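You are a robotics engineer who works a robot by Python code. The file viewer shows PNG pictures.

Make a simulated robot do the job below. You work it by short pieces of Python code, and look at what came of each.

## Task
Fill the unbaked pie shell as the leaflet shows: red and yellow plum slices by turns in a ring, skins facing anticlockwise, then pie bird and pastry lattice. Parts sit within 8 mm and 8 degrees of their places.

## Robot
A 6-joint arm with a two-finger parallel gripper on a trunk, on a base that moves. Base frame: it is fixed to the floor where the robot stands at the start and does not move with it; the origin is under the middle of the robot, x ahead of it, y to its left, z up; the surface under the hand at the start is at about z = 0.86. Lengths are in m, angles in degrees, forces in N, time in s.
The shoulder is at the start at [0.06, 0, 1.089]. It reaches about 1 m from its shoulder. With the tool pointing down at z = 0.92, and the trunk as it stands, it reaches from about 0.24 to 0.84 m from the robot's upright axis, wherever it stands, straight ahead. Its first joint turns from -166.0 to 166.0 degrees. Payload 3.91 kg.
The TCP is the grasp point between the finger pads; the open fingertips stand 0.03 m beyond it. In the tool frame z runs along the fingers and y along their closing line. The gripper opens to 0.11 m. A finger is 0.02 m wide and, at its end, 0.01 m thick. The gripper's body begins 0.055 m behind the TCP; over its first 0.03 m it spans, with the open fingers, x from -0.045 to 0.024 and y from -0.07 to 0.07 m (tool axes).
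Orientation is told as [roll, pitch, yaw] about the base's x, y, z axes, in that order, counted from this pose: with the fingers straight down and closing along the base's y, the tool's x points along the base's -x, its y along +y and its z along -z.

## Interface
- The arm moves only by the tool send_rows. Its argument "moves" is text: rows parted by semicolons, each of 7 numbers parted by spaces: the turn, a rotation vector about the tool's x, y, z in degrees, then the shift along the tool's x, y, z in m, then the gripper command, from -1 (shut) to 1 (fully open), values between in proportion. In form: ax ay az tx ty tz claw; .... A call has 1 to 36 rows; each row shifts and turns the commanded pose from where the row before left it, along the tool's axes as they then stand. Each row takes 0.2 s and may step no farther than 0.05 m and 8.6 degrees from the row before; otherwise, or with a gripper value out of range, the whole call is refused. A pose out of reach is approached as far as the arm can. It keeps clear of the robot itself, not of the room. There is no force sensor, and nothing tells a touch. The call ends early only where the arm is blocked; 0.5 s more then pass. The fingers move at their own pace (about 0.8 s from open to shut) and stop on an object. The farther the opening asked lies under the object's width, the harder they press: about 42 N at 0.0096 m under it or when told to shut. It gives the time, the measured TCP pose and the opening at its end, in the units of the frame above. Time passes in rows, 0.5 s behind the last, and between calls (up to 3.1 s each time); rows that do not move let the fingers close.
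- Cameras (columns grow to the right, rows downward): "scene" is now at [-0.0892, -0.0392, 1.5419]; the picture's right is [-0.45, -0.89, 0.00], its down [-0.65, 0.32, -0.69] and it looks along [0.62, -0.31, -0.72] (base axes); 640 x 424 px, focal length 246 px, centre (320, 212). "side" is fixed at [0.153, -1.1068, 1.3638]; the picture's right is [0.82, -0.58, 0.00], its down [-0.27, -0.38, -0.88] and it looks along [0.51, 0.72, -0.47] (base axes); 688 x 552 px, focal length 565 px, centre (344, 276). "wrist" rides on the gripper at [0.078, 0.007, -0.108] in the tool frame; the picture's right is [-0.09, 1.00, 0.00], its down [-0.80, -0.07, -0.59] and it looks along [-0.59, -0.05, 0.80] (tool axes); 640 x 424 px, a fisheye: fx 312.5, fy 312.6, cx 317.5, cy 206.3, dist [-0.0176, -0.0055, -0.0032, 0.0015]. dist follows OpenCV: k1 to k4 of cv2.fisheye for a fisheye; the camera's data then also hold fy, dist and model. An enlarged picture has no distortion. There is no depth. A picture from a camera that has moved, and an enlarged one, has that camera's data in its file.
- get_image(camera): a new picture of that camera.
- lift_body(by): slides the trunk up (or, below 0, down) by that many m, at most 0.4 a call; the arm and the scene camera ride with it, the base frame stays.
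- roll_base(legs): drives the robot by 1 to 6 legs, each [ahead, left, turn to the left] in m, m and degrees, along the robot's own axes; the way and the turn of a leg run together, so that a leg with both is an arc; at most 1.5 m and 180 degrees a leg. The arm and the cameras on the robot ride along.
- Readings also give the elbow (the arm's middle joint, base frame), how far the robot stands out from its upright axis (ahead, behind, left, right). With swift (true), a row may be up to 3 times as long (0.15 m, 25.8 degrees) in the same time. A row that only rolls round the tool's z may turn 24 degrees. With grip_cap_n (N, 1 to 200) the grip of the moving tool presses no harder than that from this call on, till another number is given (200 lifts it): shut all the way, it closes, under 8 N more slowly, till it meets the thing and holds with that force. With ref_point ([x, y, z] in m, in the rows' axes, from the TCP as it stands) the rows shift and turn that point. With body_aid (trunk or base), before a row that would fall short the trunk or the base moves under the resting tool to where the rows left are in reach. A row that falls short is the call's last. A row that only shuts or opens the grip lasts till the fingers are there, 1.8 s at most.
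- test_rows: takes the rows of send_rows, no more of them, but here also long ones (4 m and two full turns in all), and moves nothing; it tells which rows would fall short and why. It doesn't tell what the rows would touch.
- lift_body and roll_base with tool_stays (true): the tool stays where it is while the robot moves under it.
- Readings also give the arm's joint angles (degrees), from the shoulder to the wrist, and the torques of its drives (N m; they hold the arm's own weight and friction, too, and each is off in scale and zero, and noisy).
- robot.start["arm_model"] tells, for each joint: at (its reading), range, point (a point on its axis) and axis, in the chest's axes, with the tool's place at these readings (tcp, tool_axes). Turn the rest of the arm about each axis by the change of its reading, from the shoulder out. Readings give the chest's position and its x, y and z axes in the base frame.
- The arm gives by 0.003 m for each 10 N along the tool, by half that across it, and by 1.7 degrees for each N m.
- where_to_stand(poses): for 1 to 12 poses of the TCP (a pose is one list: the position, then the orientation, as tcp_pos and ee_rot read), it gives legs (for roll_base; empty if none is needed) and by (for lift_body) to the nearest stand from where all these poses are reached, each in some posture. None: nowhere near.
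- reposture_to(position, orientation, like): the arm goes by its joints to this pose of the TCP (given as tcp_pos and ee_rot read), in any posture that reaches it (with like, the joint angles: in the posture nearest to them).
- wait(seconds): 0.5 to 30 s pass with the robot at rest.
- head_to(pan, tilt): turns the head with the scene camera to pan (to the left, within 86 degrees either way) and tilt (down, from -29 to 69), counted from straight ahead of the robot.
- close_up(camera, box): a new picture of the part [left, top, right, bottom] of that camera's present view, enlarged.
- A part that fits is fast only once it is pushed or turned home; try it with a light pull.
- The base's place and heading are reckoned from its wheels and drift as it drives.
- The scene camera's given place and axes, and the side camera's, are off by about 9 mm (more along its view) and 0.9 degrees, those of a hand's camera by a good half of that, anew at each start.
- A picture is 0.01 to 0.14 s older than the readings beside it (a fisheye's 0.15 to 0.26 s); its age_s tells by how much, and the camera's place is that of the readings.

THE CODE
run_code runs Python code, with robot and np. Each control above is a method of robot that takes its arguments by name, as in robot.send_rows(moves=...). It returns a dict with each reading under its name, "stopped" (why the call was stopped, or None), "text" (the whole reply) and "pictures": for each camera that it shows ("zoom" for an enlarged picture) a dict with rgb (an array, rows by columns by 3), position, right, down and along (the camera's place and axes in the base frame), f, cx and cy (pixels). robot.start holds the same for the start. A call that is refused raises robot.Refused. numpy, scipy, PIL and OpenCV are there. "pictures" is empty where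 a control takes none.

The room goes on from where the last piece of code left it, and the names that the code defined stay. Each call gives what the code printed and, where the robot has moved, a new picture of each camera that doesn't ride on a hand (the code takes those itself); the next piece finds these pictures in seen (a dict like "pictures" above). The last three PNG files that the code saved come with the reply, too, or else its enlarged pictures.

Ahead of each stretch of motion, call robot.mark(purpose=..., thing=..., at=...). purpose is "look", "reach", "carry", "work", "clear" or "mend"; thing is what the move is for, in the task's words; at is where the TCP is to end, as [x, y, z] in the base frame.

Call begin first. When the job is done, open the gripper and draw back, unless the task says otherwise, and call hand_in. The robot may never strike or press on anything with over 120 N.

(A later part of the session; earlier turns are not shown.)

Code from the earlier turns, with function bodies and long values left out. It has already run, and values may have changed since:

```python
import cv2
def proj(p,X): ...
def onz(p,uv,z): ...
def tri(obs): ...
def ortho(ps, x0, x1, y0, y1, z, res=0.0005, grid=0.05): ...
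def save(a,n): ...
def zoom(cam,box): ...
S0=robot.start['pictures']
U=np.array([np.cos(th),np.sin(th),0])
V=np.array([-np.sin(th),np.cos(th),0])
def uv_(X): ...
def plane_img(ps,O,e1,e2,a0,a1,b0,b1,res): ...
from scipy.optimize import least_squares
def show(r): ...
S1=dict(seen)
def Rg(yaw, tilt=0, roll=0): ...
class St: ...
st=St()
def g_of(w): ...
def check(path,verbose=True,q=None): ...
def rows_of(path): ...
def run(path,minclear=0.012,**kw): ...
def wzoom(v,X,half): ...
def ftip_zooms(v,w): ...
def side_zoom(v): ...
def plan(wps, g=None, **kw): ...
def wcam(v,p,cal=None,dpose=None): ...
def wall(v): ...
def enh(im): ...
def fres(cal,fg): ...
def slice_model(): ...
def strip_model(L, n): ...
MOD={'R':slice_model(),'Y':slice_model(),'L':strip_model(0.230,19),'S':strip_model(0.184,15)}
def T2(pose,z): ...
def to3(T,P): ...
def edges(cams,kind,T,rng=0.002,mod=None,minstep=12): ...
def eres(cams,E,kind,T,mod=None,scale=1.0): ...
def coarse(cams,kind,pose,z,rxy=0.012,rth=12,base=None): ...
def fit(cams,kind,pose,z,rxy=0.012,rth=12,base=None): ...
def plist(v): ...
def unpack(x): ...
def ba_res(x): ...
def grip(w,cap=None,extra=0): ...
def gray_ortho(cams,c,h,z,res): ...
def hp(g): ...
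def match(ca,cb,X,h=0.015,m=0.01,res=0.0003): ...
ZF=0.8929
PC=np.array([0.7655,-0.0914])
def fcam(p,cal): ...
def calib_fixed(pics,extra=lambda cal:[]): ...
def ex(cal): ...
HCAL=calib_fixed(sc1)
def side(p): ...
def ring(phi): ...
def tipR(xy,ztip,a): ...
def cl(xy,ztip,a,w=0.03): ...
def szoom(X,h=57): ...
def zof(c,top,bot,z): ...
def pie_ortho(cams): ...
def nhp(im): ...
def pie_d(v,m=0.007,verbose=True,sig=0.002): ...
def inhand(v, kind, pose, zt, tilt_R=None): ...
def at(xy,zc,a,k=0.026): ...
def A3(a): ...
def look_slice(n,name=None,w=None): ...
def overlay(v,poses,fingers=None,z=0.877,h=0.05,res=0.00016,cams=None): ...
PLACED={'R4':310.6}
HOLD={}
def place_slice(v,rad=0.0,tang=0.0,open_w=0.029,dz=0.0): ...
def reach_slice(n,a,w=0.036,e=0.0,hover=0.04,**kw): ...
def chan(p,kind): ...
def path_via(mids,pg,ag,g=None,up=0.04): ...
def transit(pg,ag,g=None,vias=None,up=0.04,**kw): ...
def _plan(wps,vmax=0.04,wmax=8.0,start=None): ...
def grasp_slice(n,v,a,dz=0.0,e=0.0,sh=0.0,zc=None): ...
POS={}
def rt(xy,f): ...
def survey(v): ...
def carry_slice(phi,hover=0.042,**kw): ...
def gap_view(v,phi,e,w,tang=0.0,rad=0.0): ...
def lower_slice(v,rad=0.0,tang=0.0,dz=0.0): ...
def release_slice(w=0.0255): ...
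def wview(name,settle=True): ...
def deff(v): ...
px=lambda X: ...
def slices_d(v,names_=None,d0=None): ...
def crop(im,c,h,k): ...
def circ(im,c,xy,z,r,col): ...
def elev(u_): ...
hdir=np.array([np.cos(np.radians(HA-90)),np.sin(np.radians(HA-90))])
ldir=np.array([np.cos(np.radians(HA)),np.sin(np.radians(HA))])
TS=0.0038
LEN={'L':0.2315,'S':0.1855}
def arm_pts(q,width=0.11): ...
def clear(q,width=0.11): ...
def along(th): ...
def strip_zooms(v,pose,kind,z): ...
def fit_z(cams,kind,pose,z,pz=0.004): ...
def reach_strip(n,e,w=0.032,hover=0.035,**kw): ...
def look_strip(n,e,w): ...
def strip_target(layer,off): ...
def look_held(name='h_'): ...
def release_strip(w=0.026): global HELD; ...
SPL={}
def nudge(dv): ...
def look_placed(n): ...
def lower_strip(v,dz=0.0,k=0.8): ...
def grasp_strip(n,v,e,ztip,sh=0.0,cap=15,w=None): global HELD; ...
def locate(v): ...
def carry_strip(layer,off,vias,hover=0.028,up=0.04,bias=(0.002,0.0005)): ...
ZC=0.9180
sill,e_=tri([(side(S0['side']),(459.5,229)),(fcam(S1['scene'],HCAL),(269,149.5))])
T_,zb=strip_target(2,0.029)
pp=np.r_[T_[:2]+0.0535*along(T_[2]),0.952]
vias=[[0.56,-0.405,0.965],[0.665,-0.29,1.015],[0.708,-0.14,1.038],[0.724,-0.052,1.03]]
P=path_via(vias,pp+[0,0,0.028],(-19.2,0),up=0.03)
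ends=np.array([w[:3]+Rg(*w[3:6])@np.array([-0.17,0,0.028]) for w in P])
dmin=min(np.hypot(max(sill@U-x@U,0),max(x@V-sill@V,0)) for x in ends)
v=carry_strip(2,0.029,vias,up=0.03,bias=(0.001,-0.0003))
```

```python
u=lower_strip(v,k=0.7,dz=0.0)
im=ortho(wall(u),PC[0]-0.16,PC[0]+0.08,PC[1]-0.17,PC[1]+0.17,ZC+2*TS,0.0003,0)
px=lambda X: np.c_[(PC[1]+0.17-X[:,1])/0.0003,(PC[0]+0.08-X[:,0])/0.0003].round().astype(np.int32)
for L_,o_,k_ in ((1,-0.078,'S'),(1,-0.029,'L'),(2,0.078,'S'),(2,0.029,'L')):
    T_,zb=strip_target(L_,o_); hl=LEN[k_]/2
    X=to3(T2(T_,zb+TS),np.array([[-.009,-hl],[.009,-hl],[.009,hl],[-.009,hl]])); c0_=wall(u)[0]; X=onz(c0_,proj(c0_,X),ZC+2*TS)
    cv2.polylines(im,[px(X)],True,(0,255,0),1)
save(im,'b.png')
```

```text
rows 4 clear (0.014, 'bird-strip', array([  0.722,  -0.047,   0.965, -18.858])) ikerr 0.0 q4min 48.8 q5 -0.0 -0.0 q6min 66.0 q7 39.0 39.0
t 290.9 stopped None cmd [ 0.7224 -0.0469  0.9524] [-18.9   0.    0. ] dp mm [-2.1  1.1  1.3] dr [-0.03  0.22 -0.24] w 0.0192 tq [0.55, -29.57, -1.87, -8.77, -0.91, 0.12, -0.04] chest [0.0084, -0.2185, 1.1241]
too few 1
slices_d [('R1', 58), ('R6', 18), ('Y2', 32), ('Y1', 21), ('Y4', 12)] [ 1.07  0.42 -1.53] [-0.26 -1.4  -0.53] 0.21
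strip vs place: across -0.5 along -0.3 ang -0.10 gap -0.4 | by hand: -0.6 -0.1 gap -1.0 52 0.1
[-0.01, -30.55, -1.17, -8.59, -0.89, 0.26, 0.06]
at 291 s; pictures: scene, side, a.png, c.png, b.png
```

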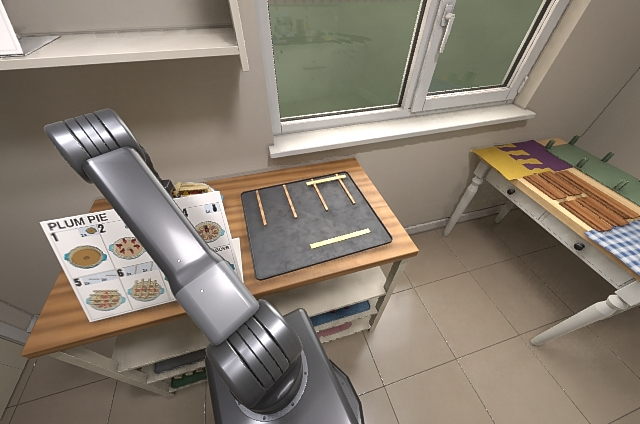

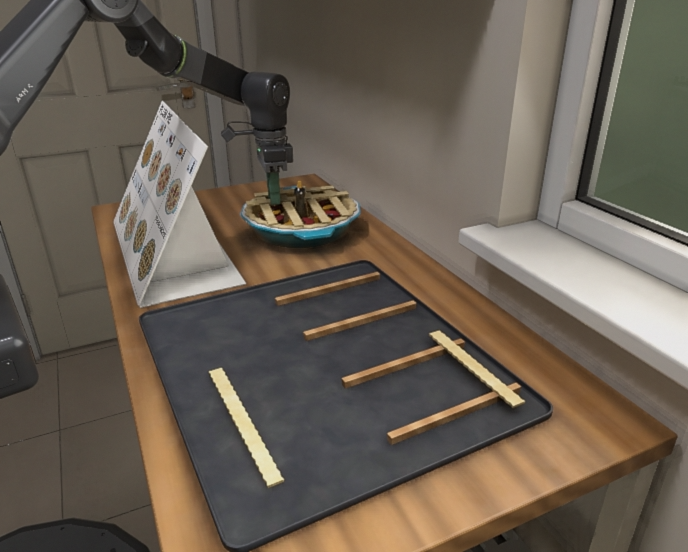

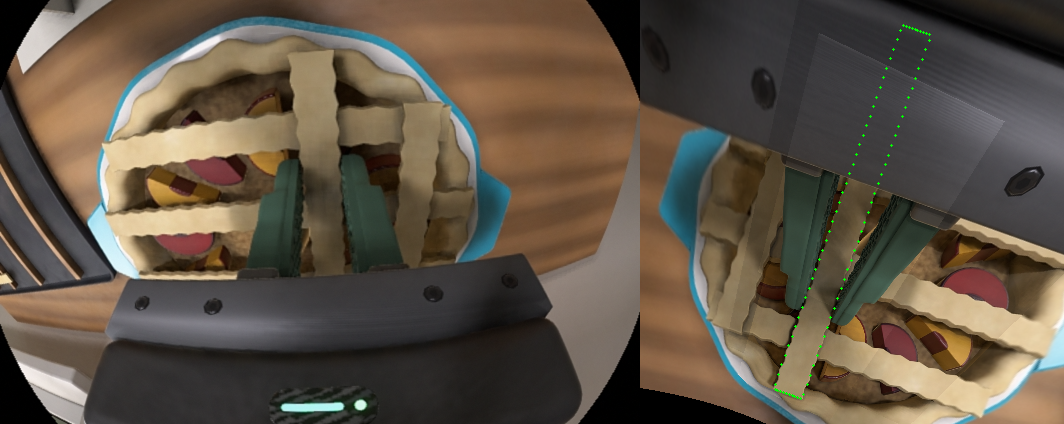

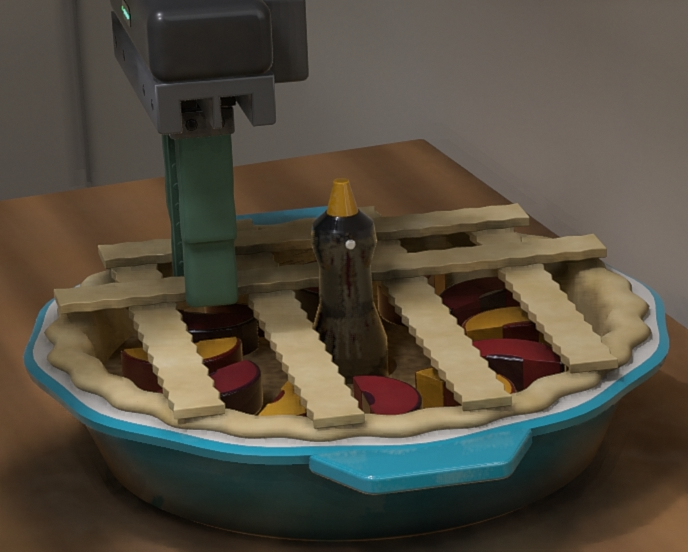

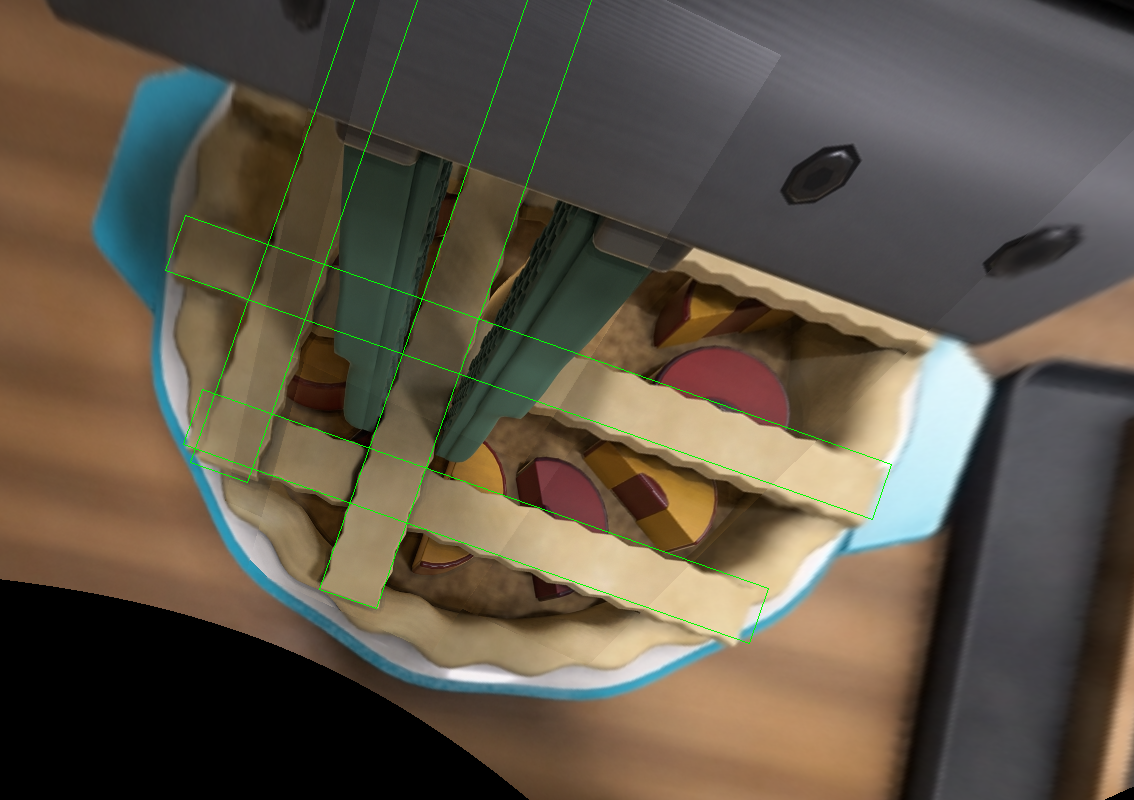

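```python
def slices_d(v,names_=None,d0=None):
    d=np.zeros(6) if d0 is None else d0.copy(); dp_=d.copy()
    refs=[(m[0],T2(POS[m],ZF+0.015),m) for m in POS]+[(m[0],T2(T_,zb+TS),m) for m,(T_,zb) in SPL.items()]
    for rng in (0.003,0.0015,0.001):
        cams=[wcam(v,p,None,d) for p in plist(v)]; obs=[]
        for k,T_,m in refs:
            E=edges(cams,k,T_,rng)
            if len(E)>12: obs.append((m,E,T_))
        def f(d):
            cams=[wcam(v,p,None,d) for p in plist(v)]
            r=np.concatenate([eres(cams,E,m[0],T_)/0.0005 for m,E,T_ in obs])
            return np.r_[0.4*np.sign(r)*np.sqrt(np.log1p(r*r)),(d-dp_)[:3]/0.002,(d-dp_)[3:]/0.002]
        s=least_squares(f,d,x_scale=1e-3); d=s.x
    print('refs_d',sum(len(E) for m,E,_ in obs),(d[:3]*1000).round(2),np.degrees(d[3:]).round(2)); v['d']=d; return d
def locate(v): return slices_d(v,d0=np.array([0.0012,0.0003,0,0,0,-0.004]))
locate(u)
release_strip()
v=reach_strip('L2',0.0535,w=0.029,hover=0.03,vias=[[0.71,-0.09,1.03],[0.64,-0.33,1.015],[0.45,-0.50,0.96]],up=0.05)
save(szoom(np.r_[PC,0.92],60)['rgb'],'c.png')
```

```text
refs_d 246 [1.4  0.94 0.2 ] [-0.01  0.03 -0.21]
grip t 293.1 None w 0.0263 dp [-0.9 -0.3  0.9] tq [0.56, -30.75, -2.19, -8.67, -0.98, 0.16, -0.03]
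rows 20 clear (0.032, 'bird-fing', array([  0.722,  -0.047,   0.974, -18.858])) ikerr 0.0 q4min 48.5 q5 -0.0 -0.0 q6min 33.0 q7 39.0 62.0
t 298.1 stopped None cmd [ 0.3793 -0.5262  0.9231] [-97.8   0.    0. ] dp mm [-1.9 -1.   0.6] dr [ 0.11  0.09 -0.05] w 0.0291 tq [-0.18, -22.45, -2.06, -4.43, -0.64, -0.02, 0.07] chest [0.0068, -0.2211, 1.1252]
L2 vs map [-0.6 -0.4  0.2] 66 0.05 free z [-0.5 -0.4  0.2] 0.2 65 0.04
at 299 s; pictures: scene, side, a.png, c.png
```

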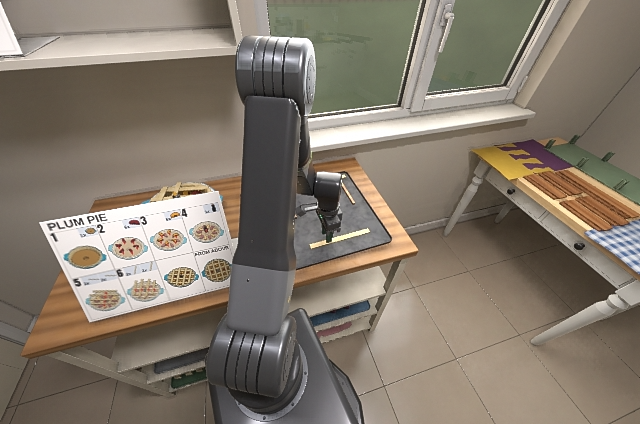

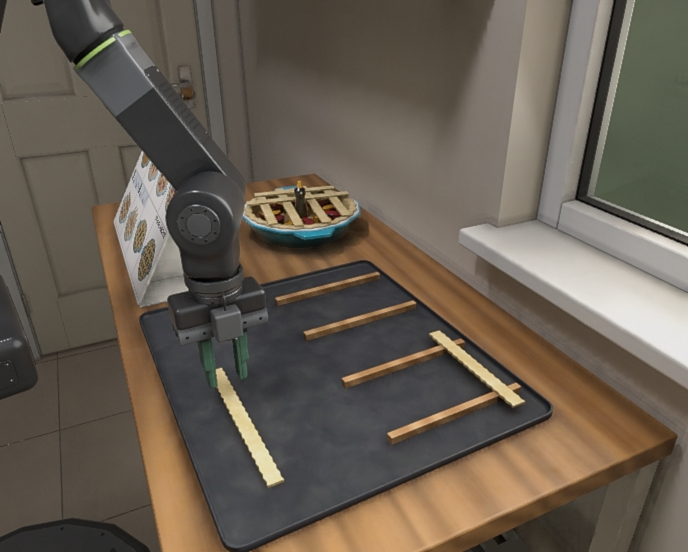

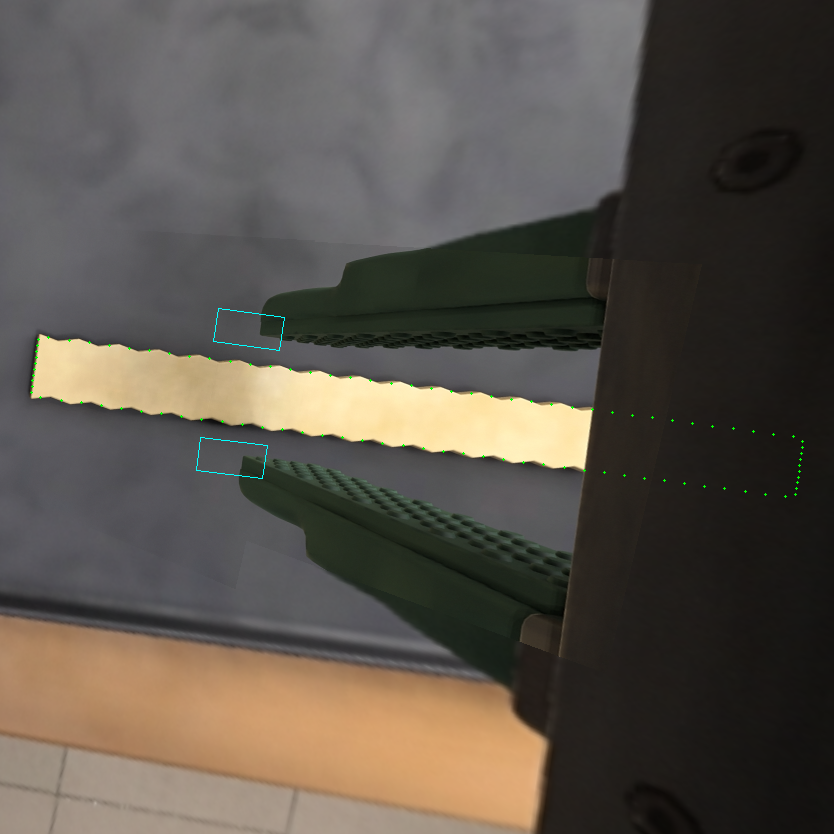

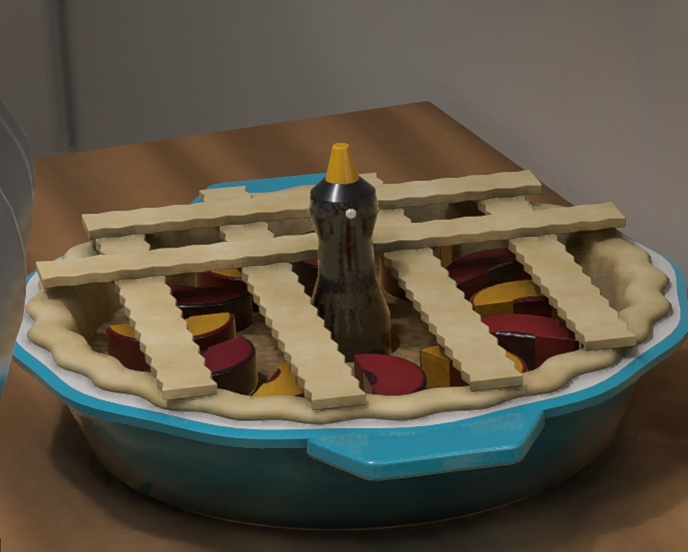

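```python
grasp_strip('L2',v,0.0535,0.8631-0.0003,cap=20)
v=carry_strip(2,-0.029,[[0.45,-0.50,0.96],[0.625,-0.345,1.005],[0.69,-0.17,1.01],(0,-0.005,-0.018,0.045)],up=0.03,bias=(0.001,0.001))
```

```text
rows 3 clear (0.196, 'cam', array([  0.379,  -0.527,   0.898, -97.6  ])) ikerr 0.0 q4min 100.1 q5 -0.0 -0.0 q6min 29.0 q7 62.0 62.0
t 299.5 stopped None cmd [ 0.3787 -0.5266  0.8928] [-97.6   0.    0. ] dp mm [-0.9 -0.1  1.9] dr [ 0.11  0.09 -0.2 ] w 0.0291 tq [-0.37, -19.89, -2.09, -3.31, -0.3, 0.15, -0.08] chest [0.0067, -0.2211, 1.1254]
grip t 300.5 None w 0.0191 dp [-0.6 -0.1  1.9] tq [-0.38, -20.63, -1.21, -3.86, -0.37, 0.21, 0.0]
in hand e 55.4 lat -0.1 dth 0.03, top below TCP 26.3 54 0.04
rows 18 clear (0.016, 'bird-strip', array([  0.703,  -0.101,   0.98 , -19.234])) ikerr 0.0 q4min 57.0 q5 -0.0 -0.0 q6min 32.0 q7 36.0 62.0
t 305.3 stopped None cmd [ 0.7026 -0.1013  0.9799] [-19.2   0.    0. ] dp mm [ 0.6 -3.6 -0.2] dr [-0.16  0.16 -0.07] w 0.0191 tq [0.39, -29.15, -1.58, -8.3, -0.88, 0.16, 0.05] chest [0.0074, -0.2185, 1.1238]
refs_d 273 [ 3.08 -0.77 -1.2 ] [-0.05  0.   -0.15]
strip vs place: across -1.4 along -2.6 ang -0.12 gap 26.1 | by hand: -1.0 -2.6 gap 26.8 47 0.04
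at 306 s; pictures: scene, side, b.png, a.png, c.png
```

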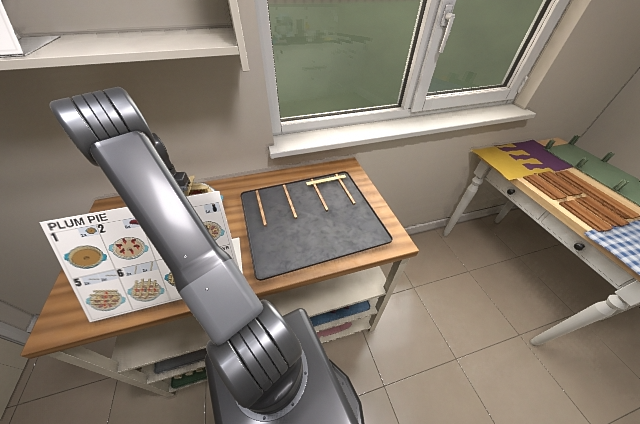

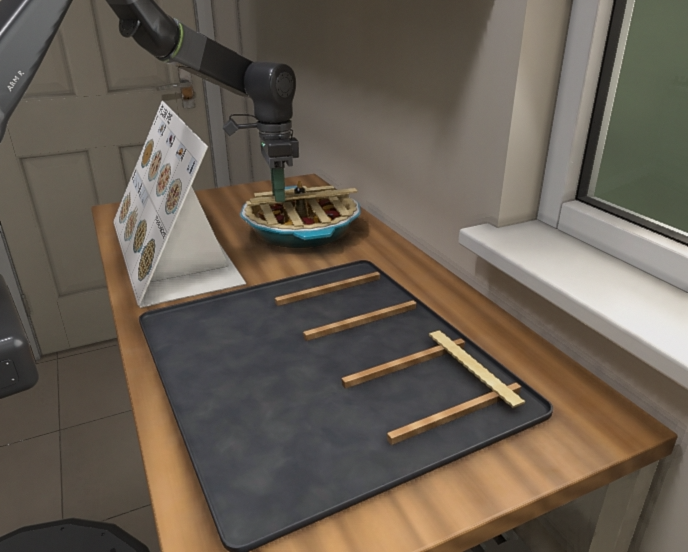

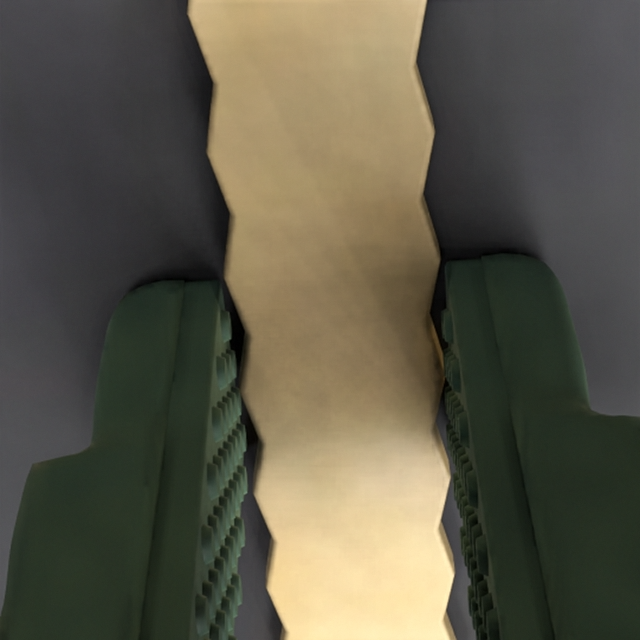

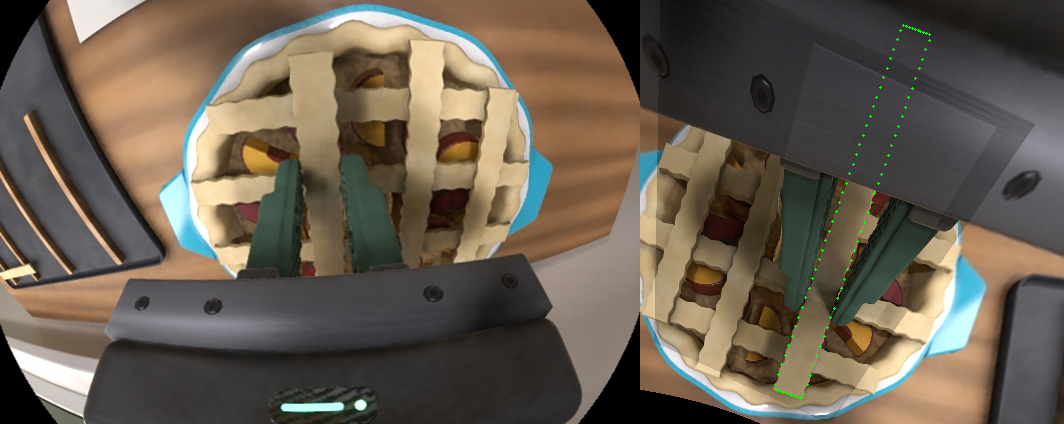

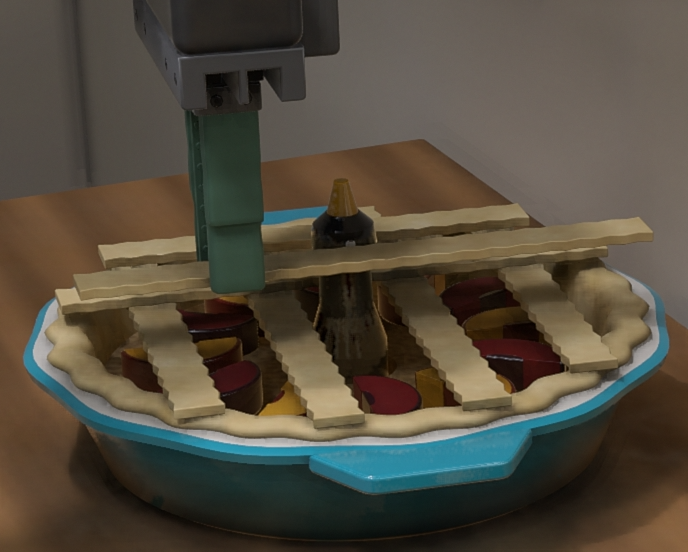

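```python
u=lower_strip(v,k=0.7,dz=0.0)
o=u['pose'][:2]-HOLD['T'][:2]; assert np.linalg.norm(o)<0.0025
release_strip()
v=reach_strip('S4',0.0,w=0.031,hover=0.03,vias=[[0.70,-0.16,1.005],[0.69,-0.42,0.995],[0.682,-0.635,0.96]],up=0.035)
save(szoom(np.r_[PC,0.92],60)['rgb'],'c.png')
```

```text
rows 4 clear (0.015, 'bird-strip', array([  0.701,  -0.1  ,   0.965, -19.148])) ikerr 0.0 q4min 57.2 q5 -0.0 -0.0 q6min 61.0 q7 36.0 36.0
t 307.1 stopped None cmd [ 0.7012 -0.0998  0.9524] [-19.1   0.    0. ] dp mm [-0.2 -1.5 -0.3] dr [-0.16  0.16 -0.15] w 0.0191 tq [-0.11, -29.53, -1.21, -7.61, -0.97, 0.04, 0.07] chest [0.0074, -0.2186, 1.1238]
refs_d 254 [ 2.74  0.52 -0.51] [-0.03  0.03 -0.18]
strip vs place: across 1.0 along 0.2 ang -0.02 gap 0.4 | by hand: 1.1 -0.0 gap -0.0 53 0.08
[0.6, -29.19, -1.58, -8.45, -0.83, 0.17, -0.03]
grip t 308.4 None w 0.0259 dp [ 0.1 -1.6 -0. ] tq [0.06, -30.17, -2.35, -8.29, -1.01, 0.1, 0.09]
rows 18 clear (0.034, 'bird-fing', array([  0.701,  -0.1  ,   0.974, -19.148])) ikerr 0.0 q4min 16.6 q5 -0.0 -0.0 q6min 63.0 q7 36.0 66.0
t 313.3 stopped None cmd [ 0.681  -0.6832  0.9352] [-98.5   0.    0. ] dp mm [-2.9 -0.   1.8] dr [ 0.28 -0.14 -0.14] w 0.0311 tq [-0.05, -34.76, -2.38, -9.59, -1.02, 0.16, 0.04] chest [0.0087, -0.2206, 1.1246]
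S4 vs map [ 0.9 -1.   0.2] 70 0.09 free z [ 0.7 -1.9  0.2] -1.0 74 0.03
at 314 s; pictures: scene, side, a.png, c.png
```

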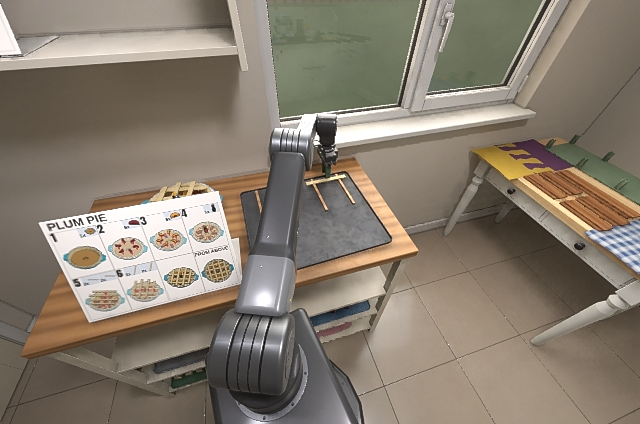

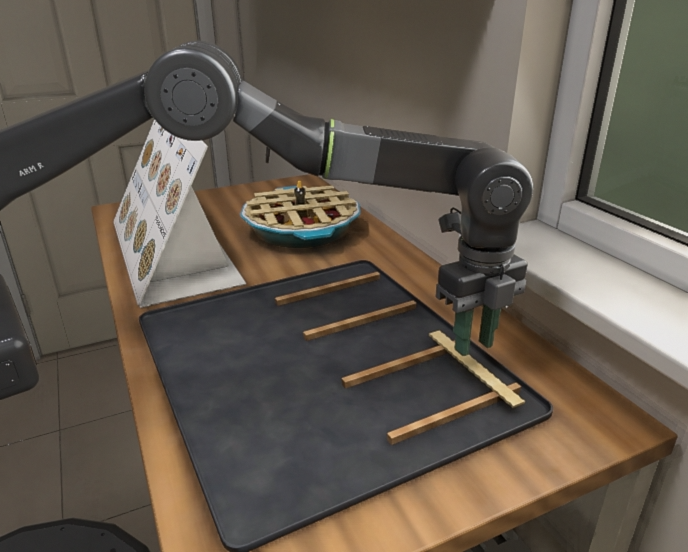

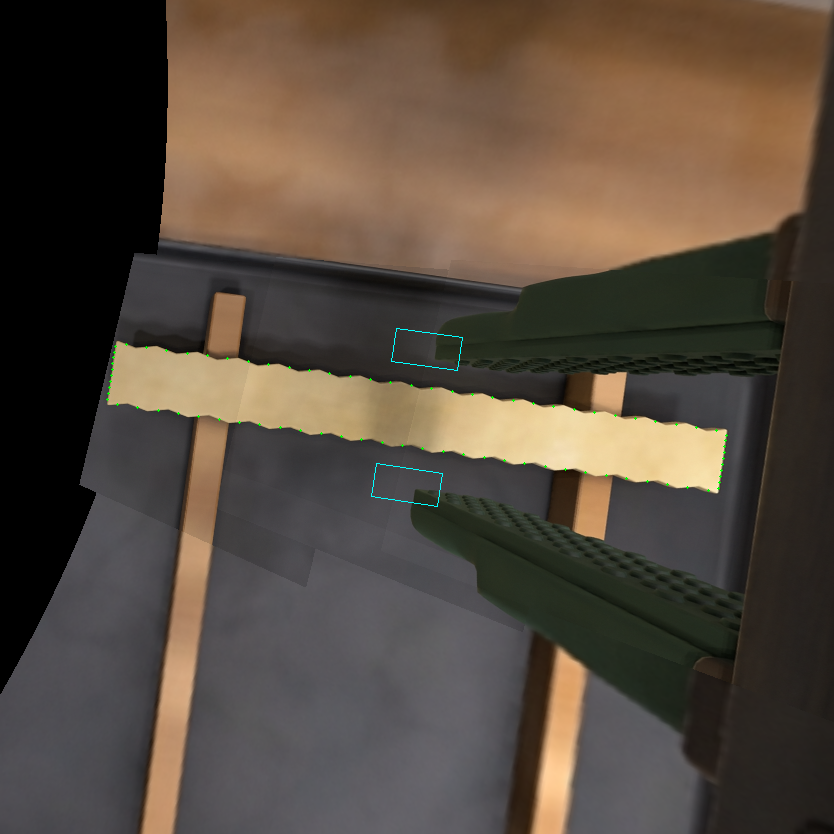

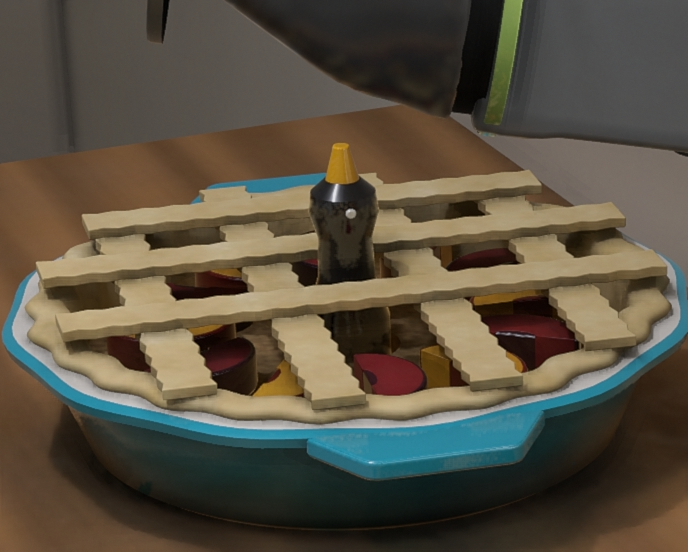

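```python
grasp_strip('S4',v,0.0,0.879-TS-0.0015)
v=carry_strip(2,-0.078,[[0.682,-0.63,0.965],[0.70,-0.42,0.995],[0.725,-0.235,1.0],(0,-0.004,-0.018,0.042)],up=0.03,bias=(0.0015,0.0005))
```

```text
rows 3 clear (0.169, 'upper', array([  0.682,  -0.685,   0.904, -98.28 ])) ikerr 0.0 q4min 15.7 q5 -0.0 -0.0 q6min 80.0 q7 66.0 66.0
t 314.9 stopped None cmd [ 0.6817 -0.6851  0.9037] [-98.3   0.    0. ] dp mm [-3.2 -0.7 -0.6] dr [ 0.28 -0.14 -0.32] w 0.0311 tq [-0.41, -35.88, -1.7, -8.66, -1.0, -0.01, 0.1] chest [0.0087, -0.2207, 1.1247]
grip t 316.5 None w 0.0191 dp [-3.3 -0.8 -0.3] tq [-0.38, -34.22, -1.77, -8.67, -0.99, 0.14, 0.04]
in hand e -1.1 lat 0.0 dth 0.01, top below TCP 24.0 50 0.06
rows 17 clear (0.049, 'bird-fing', array([  0.739,  -0.166,   0.978, -19.21 ])) ikerr 0.0 q4min 15.8 q5 -0.0 -0.0 q6min 67.0 q7 29.0 66.0
t 321.0 stopped None cmd [ 0.7391 -0.1658  0.9776] [-19.2   0.    0. ] dp mm [-2.4 -0.3 -0.3] dr [-0.09  0.03 -0.09] w 0.0191 tq [0.97, -30.88, -1.2, -8.2, -0.93, 0.06, -0.03] chest [0.0102, -0.2188, 1.1244]
refs_d 439 [ 0.5   0.07 -0.87] [-0.01  0.04 -0.21]
strip vs place: across -1.0 along 0.5 ang -0.11 gap 26.7 | by hand: -0.7 0.8 gap 27.1 37 0.08
at 322 s; pictures: scene, side, b.png, a.png, c.png
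```

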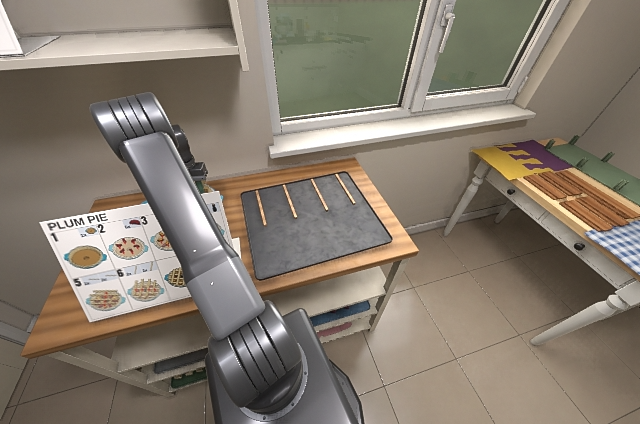

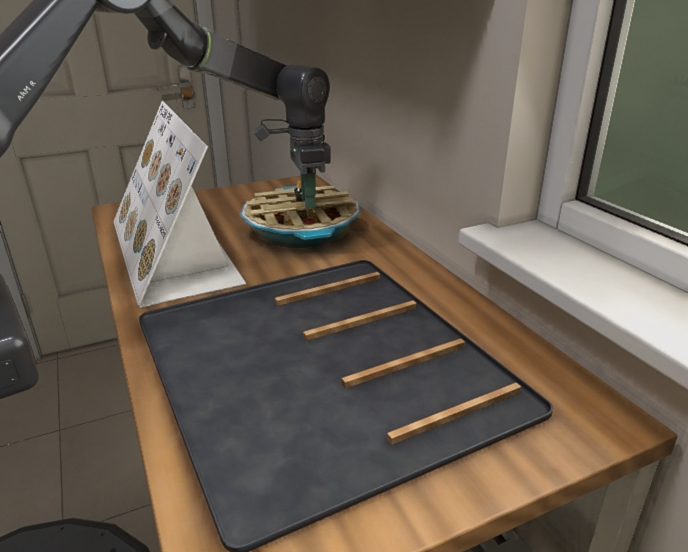

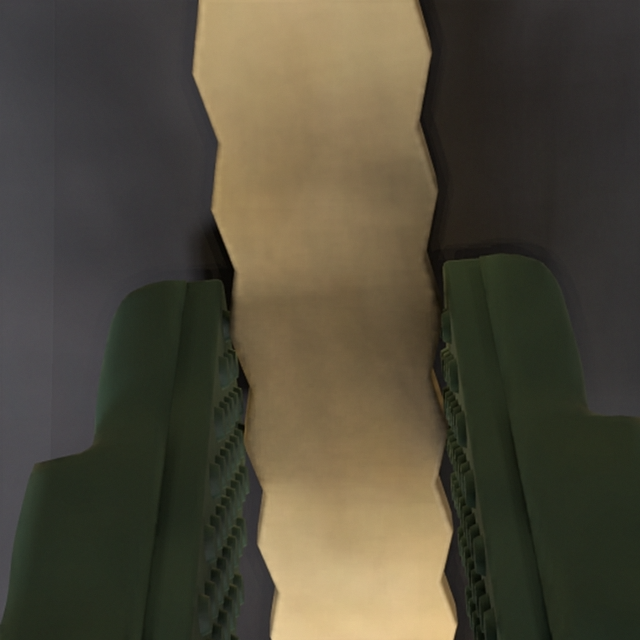

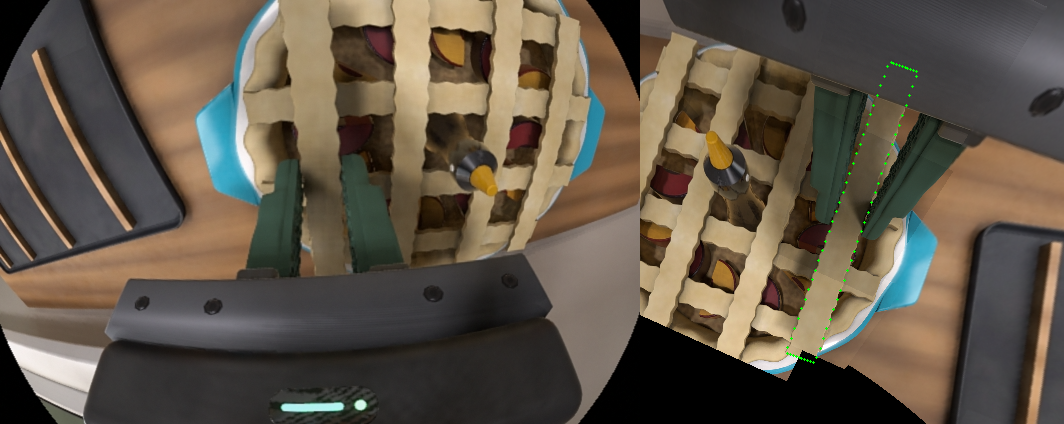

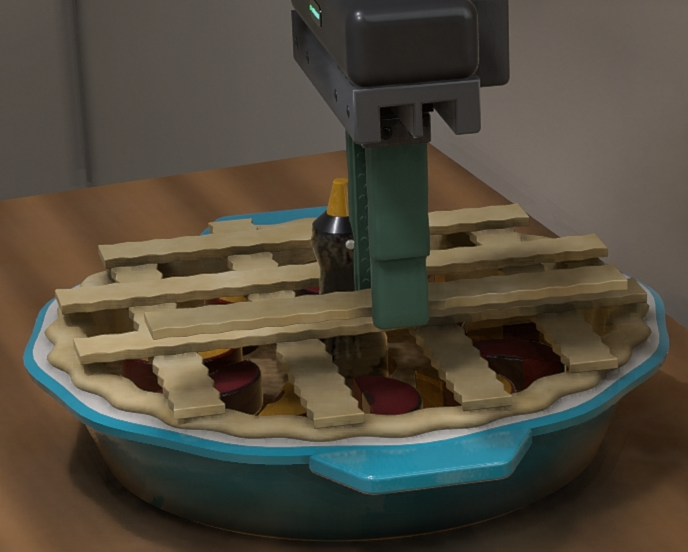

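```python
u=lower_strip(v,k=0.6,dz=0.0)
o=u['pose'][:2]-HOLD['T'][:2]; assert np.linalg.norm(o)<0.0025
release_strip()
end=np.array([0.725,-0.13,1.16])
robot.mark(purpose='clear',thing='pie',at=list(end))
P=plan([(st.p+[0,0,0.06],st.a),(end,st.a)],g=1.0); P[:np.argmax(P[:,2]>1.02)+1,6]=st.g
run(P)
vF=wview('final'); zf=wzoom(vF,np.r_[PC,0.92],150)
for dx in (-0.06,0.06):
    for dy in (-0.075,0.075): wzoom(vF,np.r_[PC+hdir*dx+ldir*dy,0.92],75)
save(zf['rgb'],'a.png'); save(szoom(np.r_[PC,0.92],64)['rgb'],'c.png')
```

```text
rows 4 clear (0.035, 'bird-body', array([  0.74 ,  -0.165,   0.95 , -19.131])) ikerr 0.0 q4min 49.9 q5 -0.0 -0.0 q6min 65.0 q7 29.0 29.0
t 322.7 stopped None cmd [ 0.7396 -0.1654  0.9501] [-19.1   0.    0. ] dp mm [-1.2 -1.3 -0.2] dr [-0.13 -0.06 -0.17] w 0.0191 tq [1.35, -30.0, -1.3, -7.51, -0.91, 0.12, 0.01] chest [0.0101, -0.2187, 1.1245]
refs_d 391 [ 0.77 -0.93  0.12] [-0.01  0.02 -0.26]
strip vs place: across -1.2 along -0.4 ang -0.07 gap 0.5 | by hand: -1.0 -0.1 gap 0.6 47 0.08
[0.07, -30.2, -1.43, -7.66, -0.9, 0.08, -0.01]
grip t 324.0 None w 0.0263 dp [-2.3 -3.2  0.1] tq [0.29, -30.71, -1.45, -8.89, -0.86, 0.2, 0.09]
rows 8 clear (0.036, 'bird-fing', array([  0.74 ,  -0.165,   0.97 , -19.131])) ikerr 0.0 q4min 41.2 q5 -0.0 -0.0 q6min 67.0 q7 29.0 33.0
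t 326.0 stopped None cmd [ 0.725 -0.13   1.16 ] [-19.1   0.    0. ] dp mm [-0.4 -2.1 -2.1] dr [ 0.04  0.41 -0.27] w 0.1101 tq [-1.32, -36.61, -1.78, -14.86, -1.9, 0.39, -0.02] chest [0.0099, -0.2193, 1.1241]
at 327 s; pictures: scene, side, a.png, c.png
```

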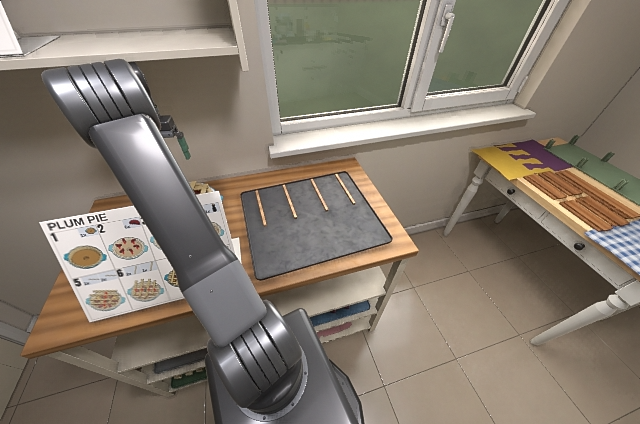

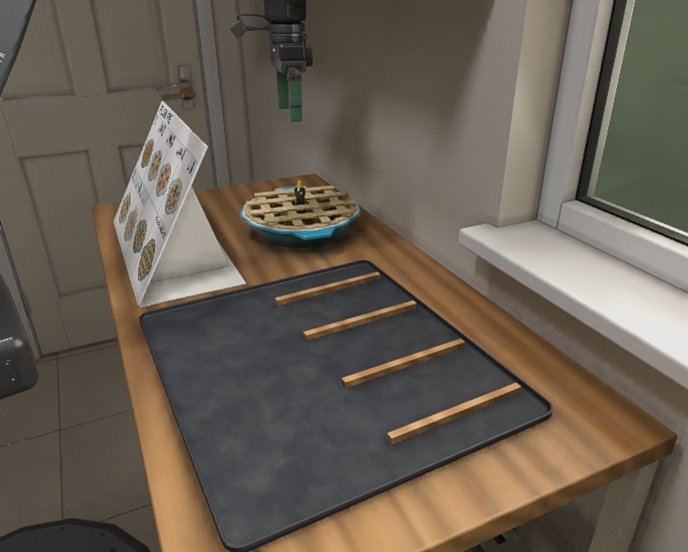

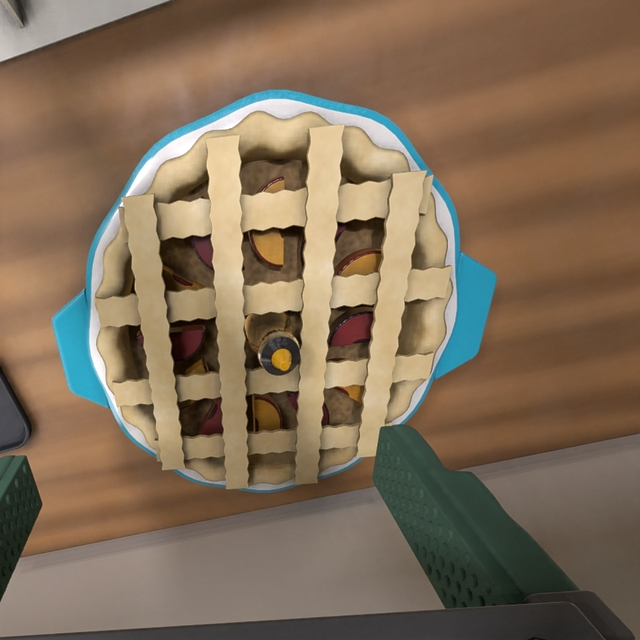

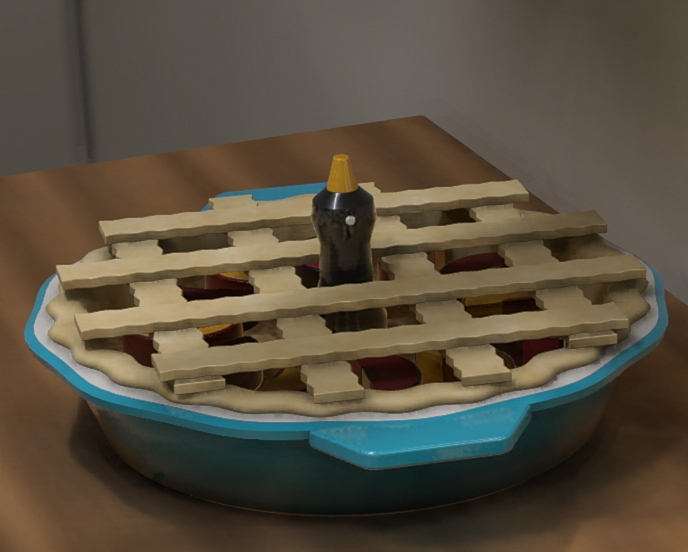

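```python
print(st.r['joint torques'],st.r['tcp_pos'])
s0=fcam(S0['scene'],HCAL); s1=fcam(S1['scene'],HCAL)
for a_,b_ in (((314,31),(238,55)),((314,25),(237,48))): print(tri([(s0,a_),(s1,b_)]))
z=zoom('scene',[40,10,270,170]); save(z['rgb'],'a.png')
print('wrist top z',st.p[2]+0.205+0.042)
```

```text
[-1.38, -37.34, -1.6, -14.96, -2.15, 0.43, 0.02] [0.7243, -0.132, 1.1579]
(array([ 0.6558283, -0.3974652,  1.4015957]), [np.float64(0.0006373153280878907), np.float64(0.0006373153280878893)])
(array([ 0.66000596, -0.39941263,  1.41501258]), [np.float64(0.0014495046131671537), np.float64(0.0014495046131675225)])
wrist top z 1.407
at 327 s; pictures: a.png
```

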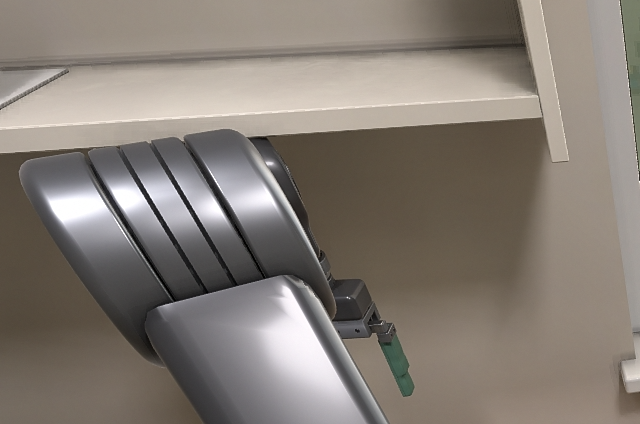

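```python
end=np.array([0.722,-0.135,1.09])
robot.mark(purpose='mend',thing='wall shelf',at=list(end))
run(plan([(end,st.a)],vmax=0.025))
vF=wview('final2'); print(st.r['joint torques']); zf=wzoom(vF,np.r_[PC,0.92],170)
for dx in (-0.06,0.06):
    for dy in (-0.075,0.075): wzoom(vF,np.r_[PC+hdir*dx+ldir*dy,0.92],85)
now=robot.get_image(camera='scene')['pictures']['scene']
save(np.vstack([cv2.resize(i['rgb'][0:110,0:280],None,fx=3,fy=3,interpolation=cv2.INTER_CUBIC) for i in (seen['scene'],now)]),'b.png')
locate(vF); cams=wall(vF)
# top view in the leaflet's frame, for each level, with the wanted outlines
def pv(z,res=0.0003):
    return plane_img(cams,np.r_[PC,z],np.r_[-ldir,0],np.r_[hdir,0],-0.165,0.165,-0.14,0.14,res)
im=pv(ZC+2*TS); c0_=cams[0]
def topx(X):
    X=onz(c0_,proj(c0_,X),ZC+2*TS)[:,:2]-PC; return np.c_[(X@-ldir+0.165)/0.0003,(0.14-X@hdir)/0.0003].round().astype(np.int32)
for m,(T_,zb) in SPL.items():
    hl=LEN[m[0]]/2; cv2.polylines(im,[topx(to3(T2(T_,zb+TS),np.array([[-.009,-hl],[.009,-hl],[.009,hl],[-.009,hl]])))],True,(0,255,0),1)
    p1,E,err,_=fit(cams,m[0],T_,zb+TS,rxy=0.004,rth=0.9); xa=np.array([np.cos(np.radians(T_[2])),np.sin(np.radians(T_[2]))]); o=p1[:2]-T_[:2]
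    print(m,'across %.1f along %.1f ang %.2f'%(o@xa*1000,o@along(T_[2])*1000,p1[2]-T_[2]),len(E),round(err,2))
for m,f in PLACED.items():
    for u_ in topx(to3(T2([*ring(f),f+90],ZF+0.015),MOD['R'][0])): cv2.circle(im,tuple(int(x) for x in u_),1,(255,0,0) if m[0]=='R' else (255,255,0),-1)
for s_ in (-1,1): cv2.polylines(im,[topx(np.array([np.r_[PC+ldir*s_*0.1522+hdir*k,0.910] for k in (-0.0265,0.0265)]))],False,(255,0,255),1)
cv2.drawMarker(im,tuple(int(x) for x in topx(np.array([np.r_[PC,0.971]]))[0]),(0,255,255),0,12)
save(im,'a.png')
```

```text
rows 4 clear (0.087, 'bird-fing', array([  0.722,  -0.135,   1.09 , -19.131])) ikerr 0.0 q4min 42.8 q5 -0.0 -0.0 q6min 78.0 q7 32.0 32.0
t 327.7 stopped None cmd [ 0.722 -0.135  1.09 ] [-19.1   0.    0. ] dp mm [ 0.  -2.5 -1.7] dr [ 0.09 -0.03 -0.17] w 0.1101 tq [-0.25, -29.16, -1.6, -9.54, -1.08, 0.04, 0.01] chest [0.01, -0.2187, 1.1245]
[0.25, -29.05, -2.13, -9.68, -0.94, 0.07, 0.03]
refs_d 526 [ 2.19 -1.28 -0.75] [-0.01  0.04 -0.25]
S1 across 0.3 along 0.3 ang -0.35 29 0.07
L3 across -1.5 along -1.1 ang 0.30 51 0.09
L1 across -0.1 along -1.1 ang -0.25 55 0.08
S2 across -0.1 along -3.5 ang 0.05 45 0.58
S3 across -0.6 along -2.3 ang -0.19 51 0.06
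L4 across -0.2 along -0.6 ang -0.02 82 0.06
L2 across 0.5 along -0.4 ang 0.07 94 0.13
S4 across -1.7 along -0.4 ang 0.05 69 0.11
at 328 s; pictures: scene, side, b.png, a.png
```

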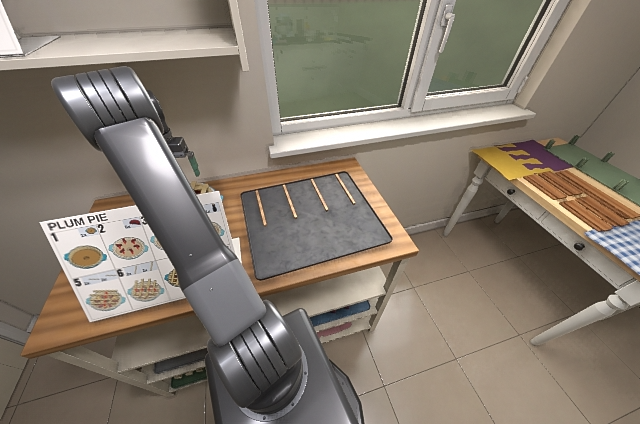

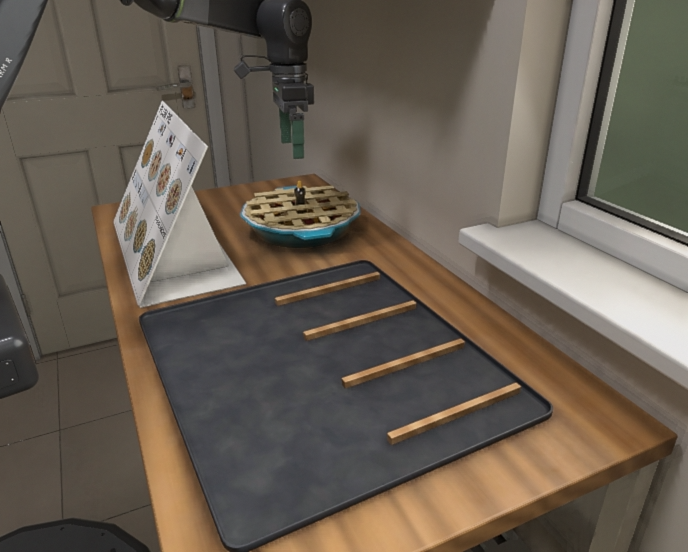

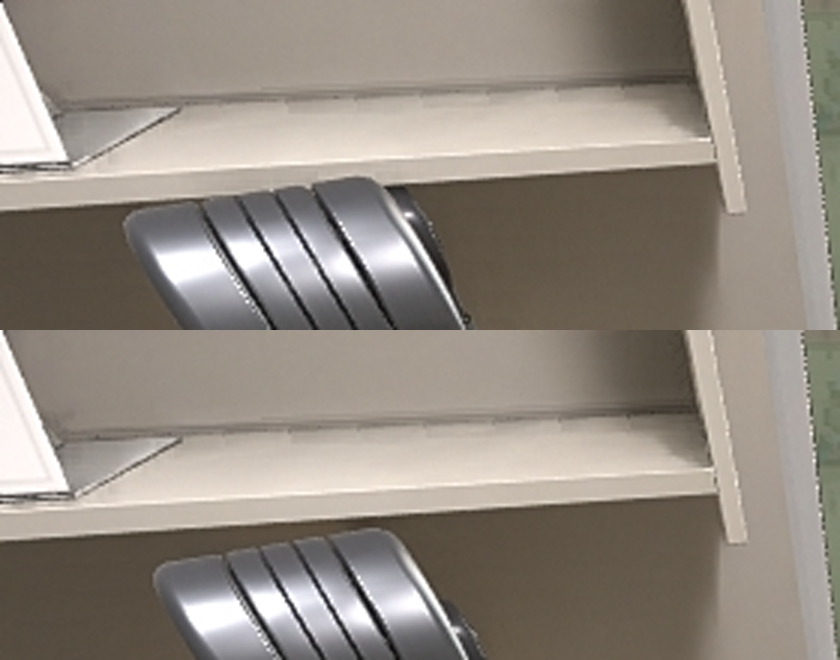

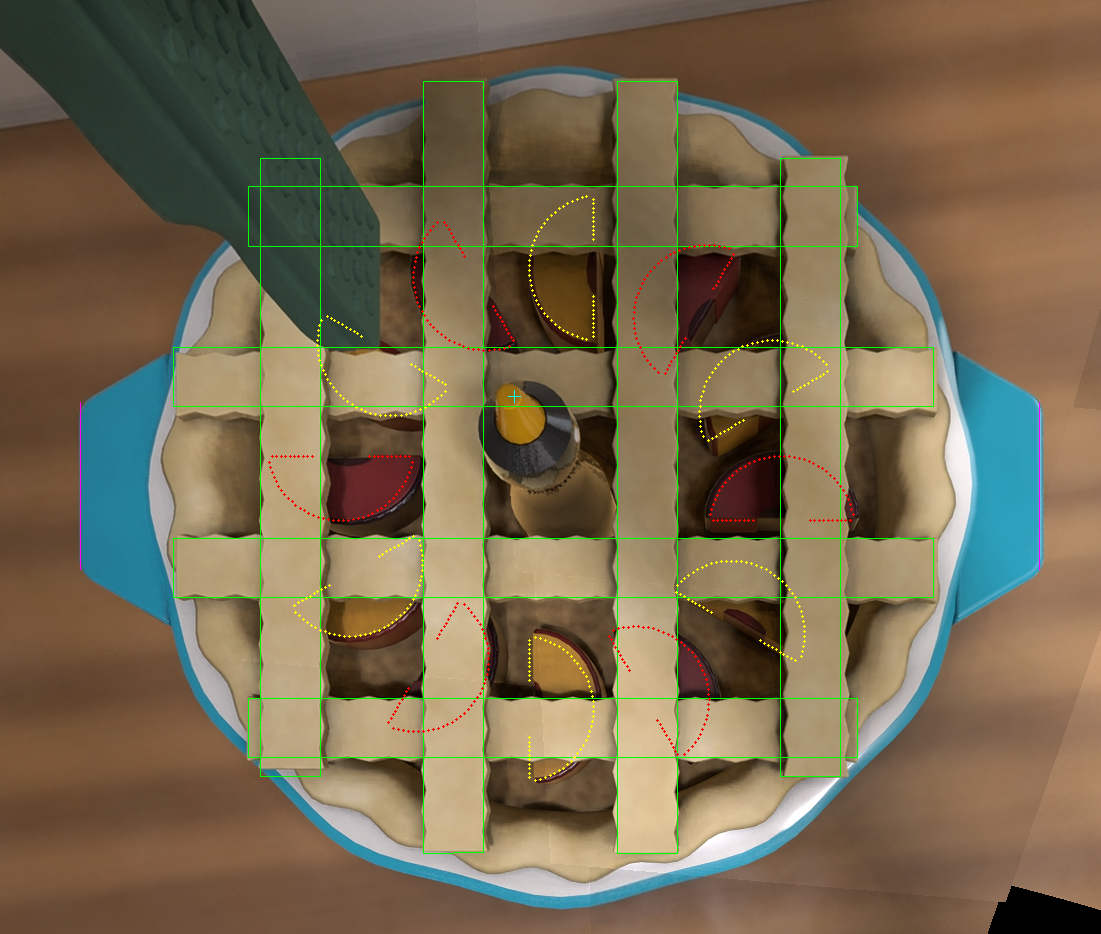

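Request:
hand_in()

```text
Handed in.
```

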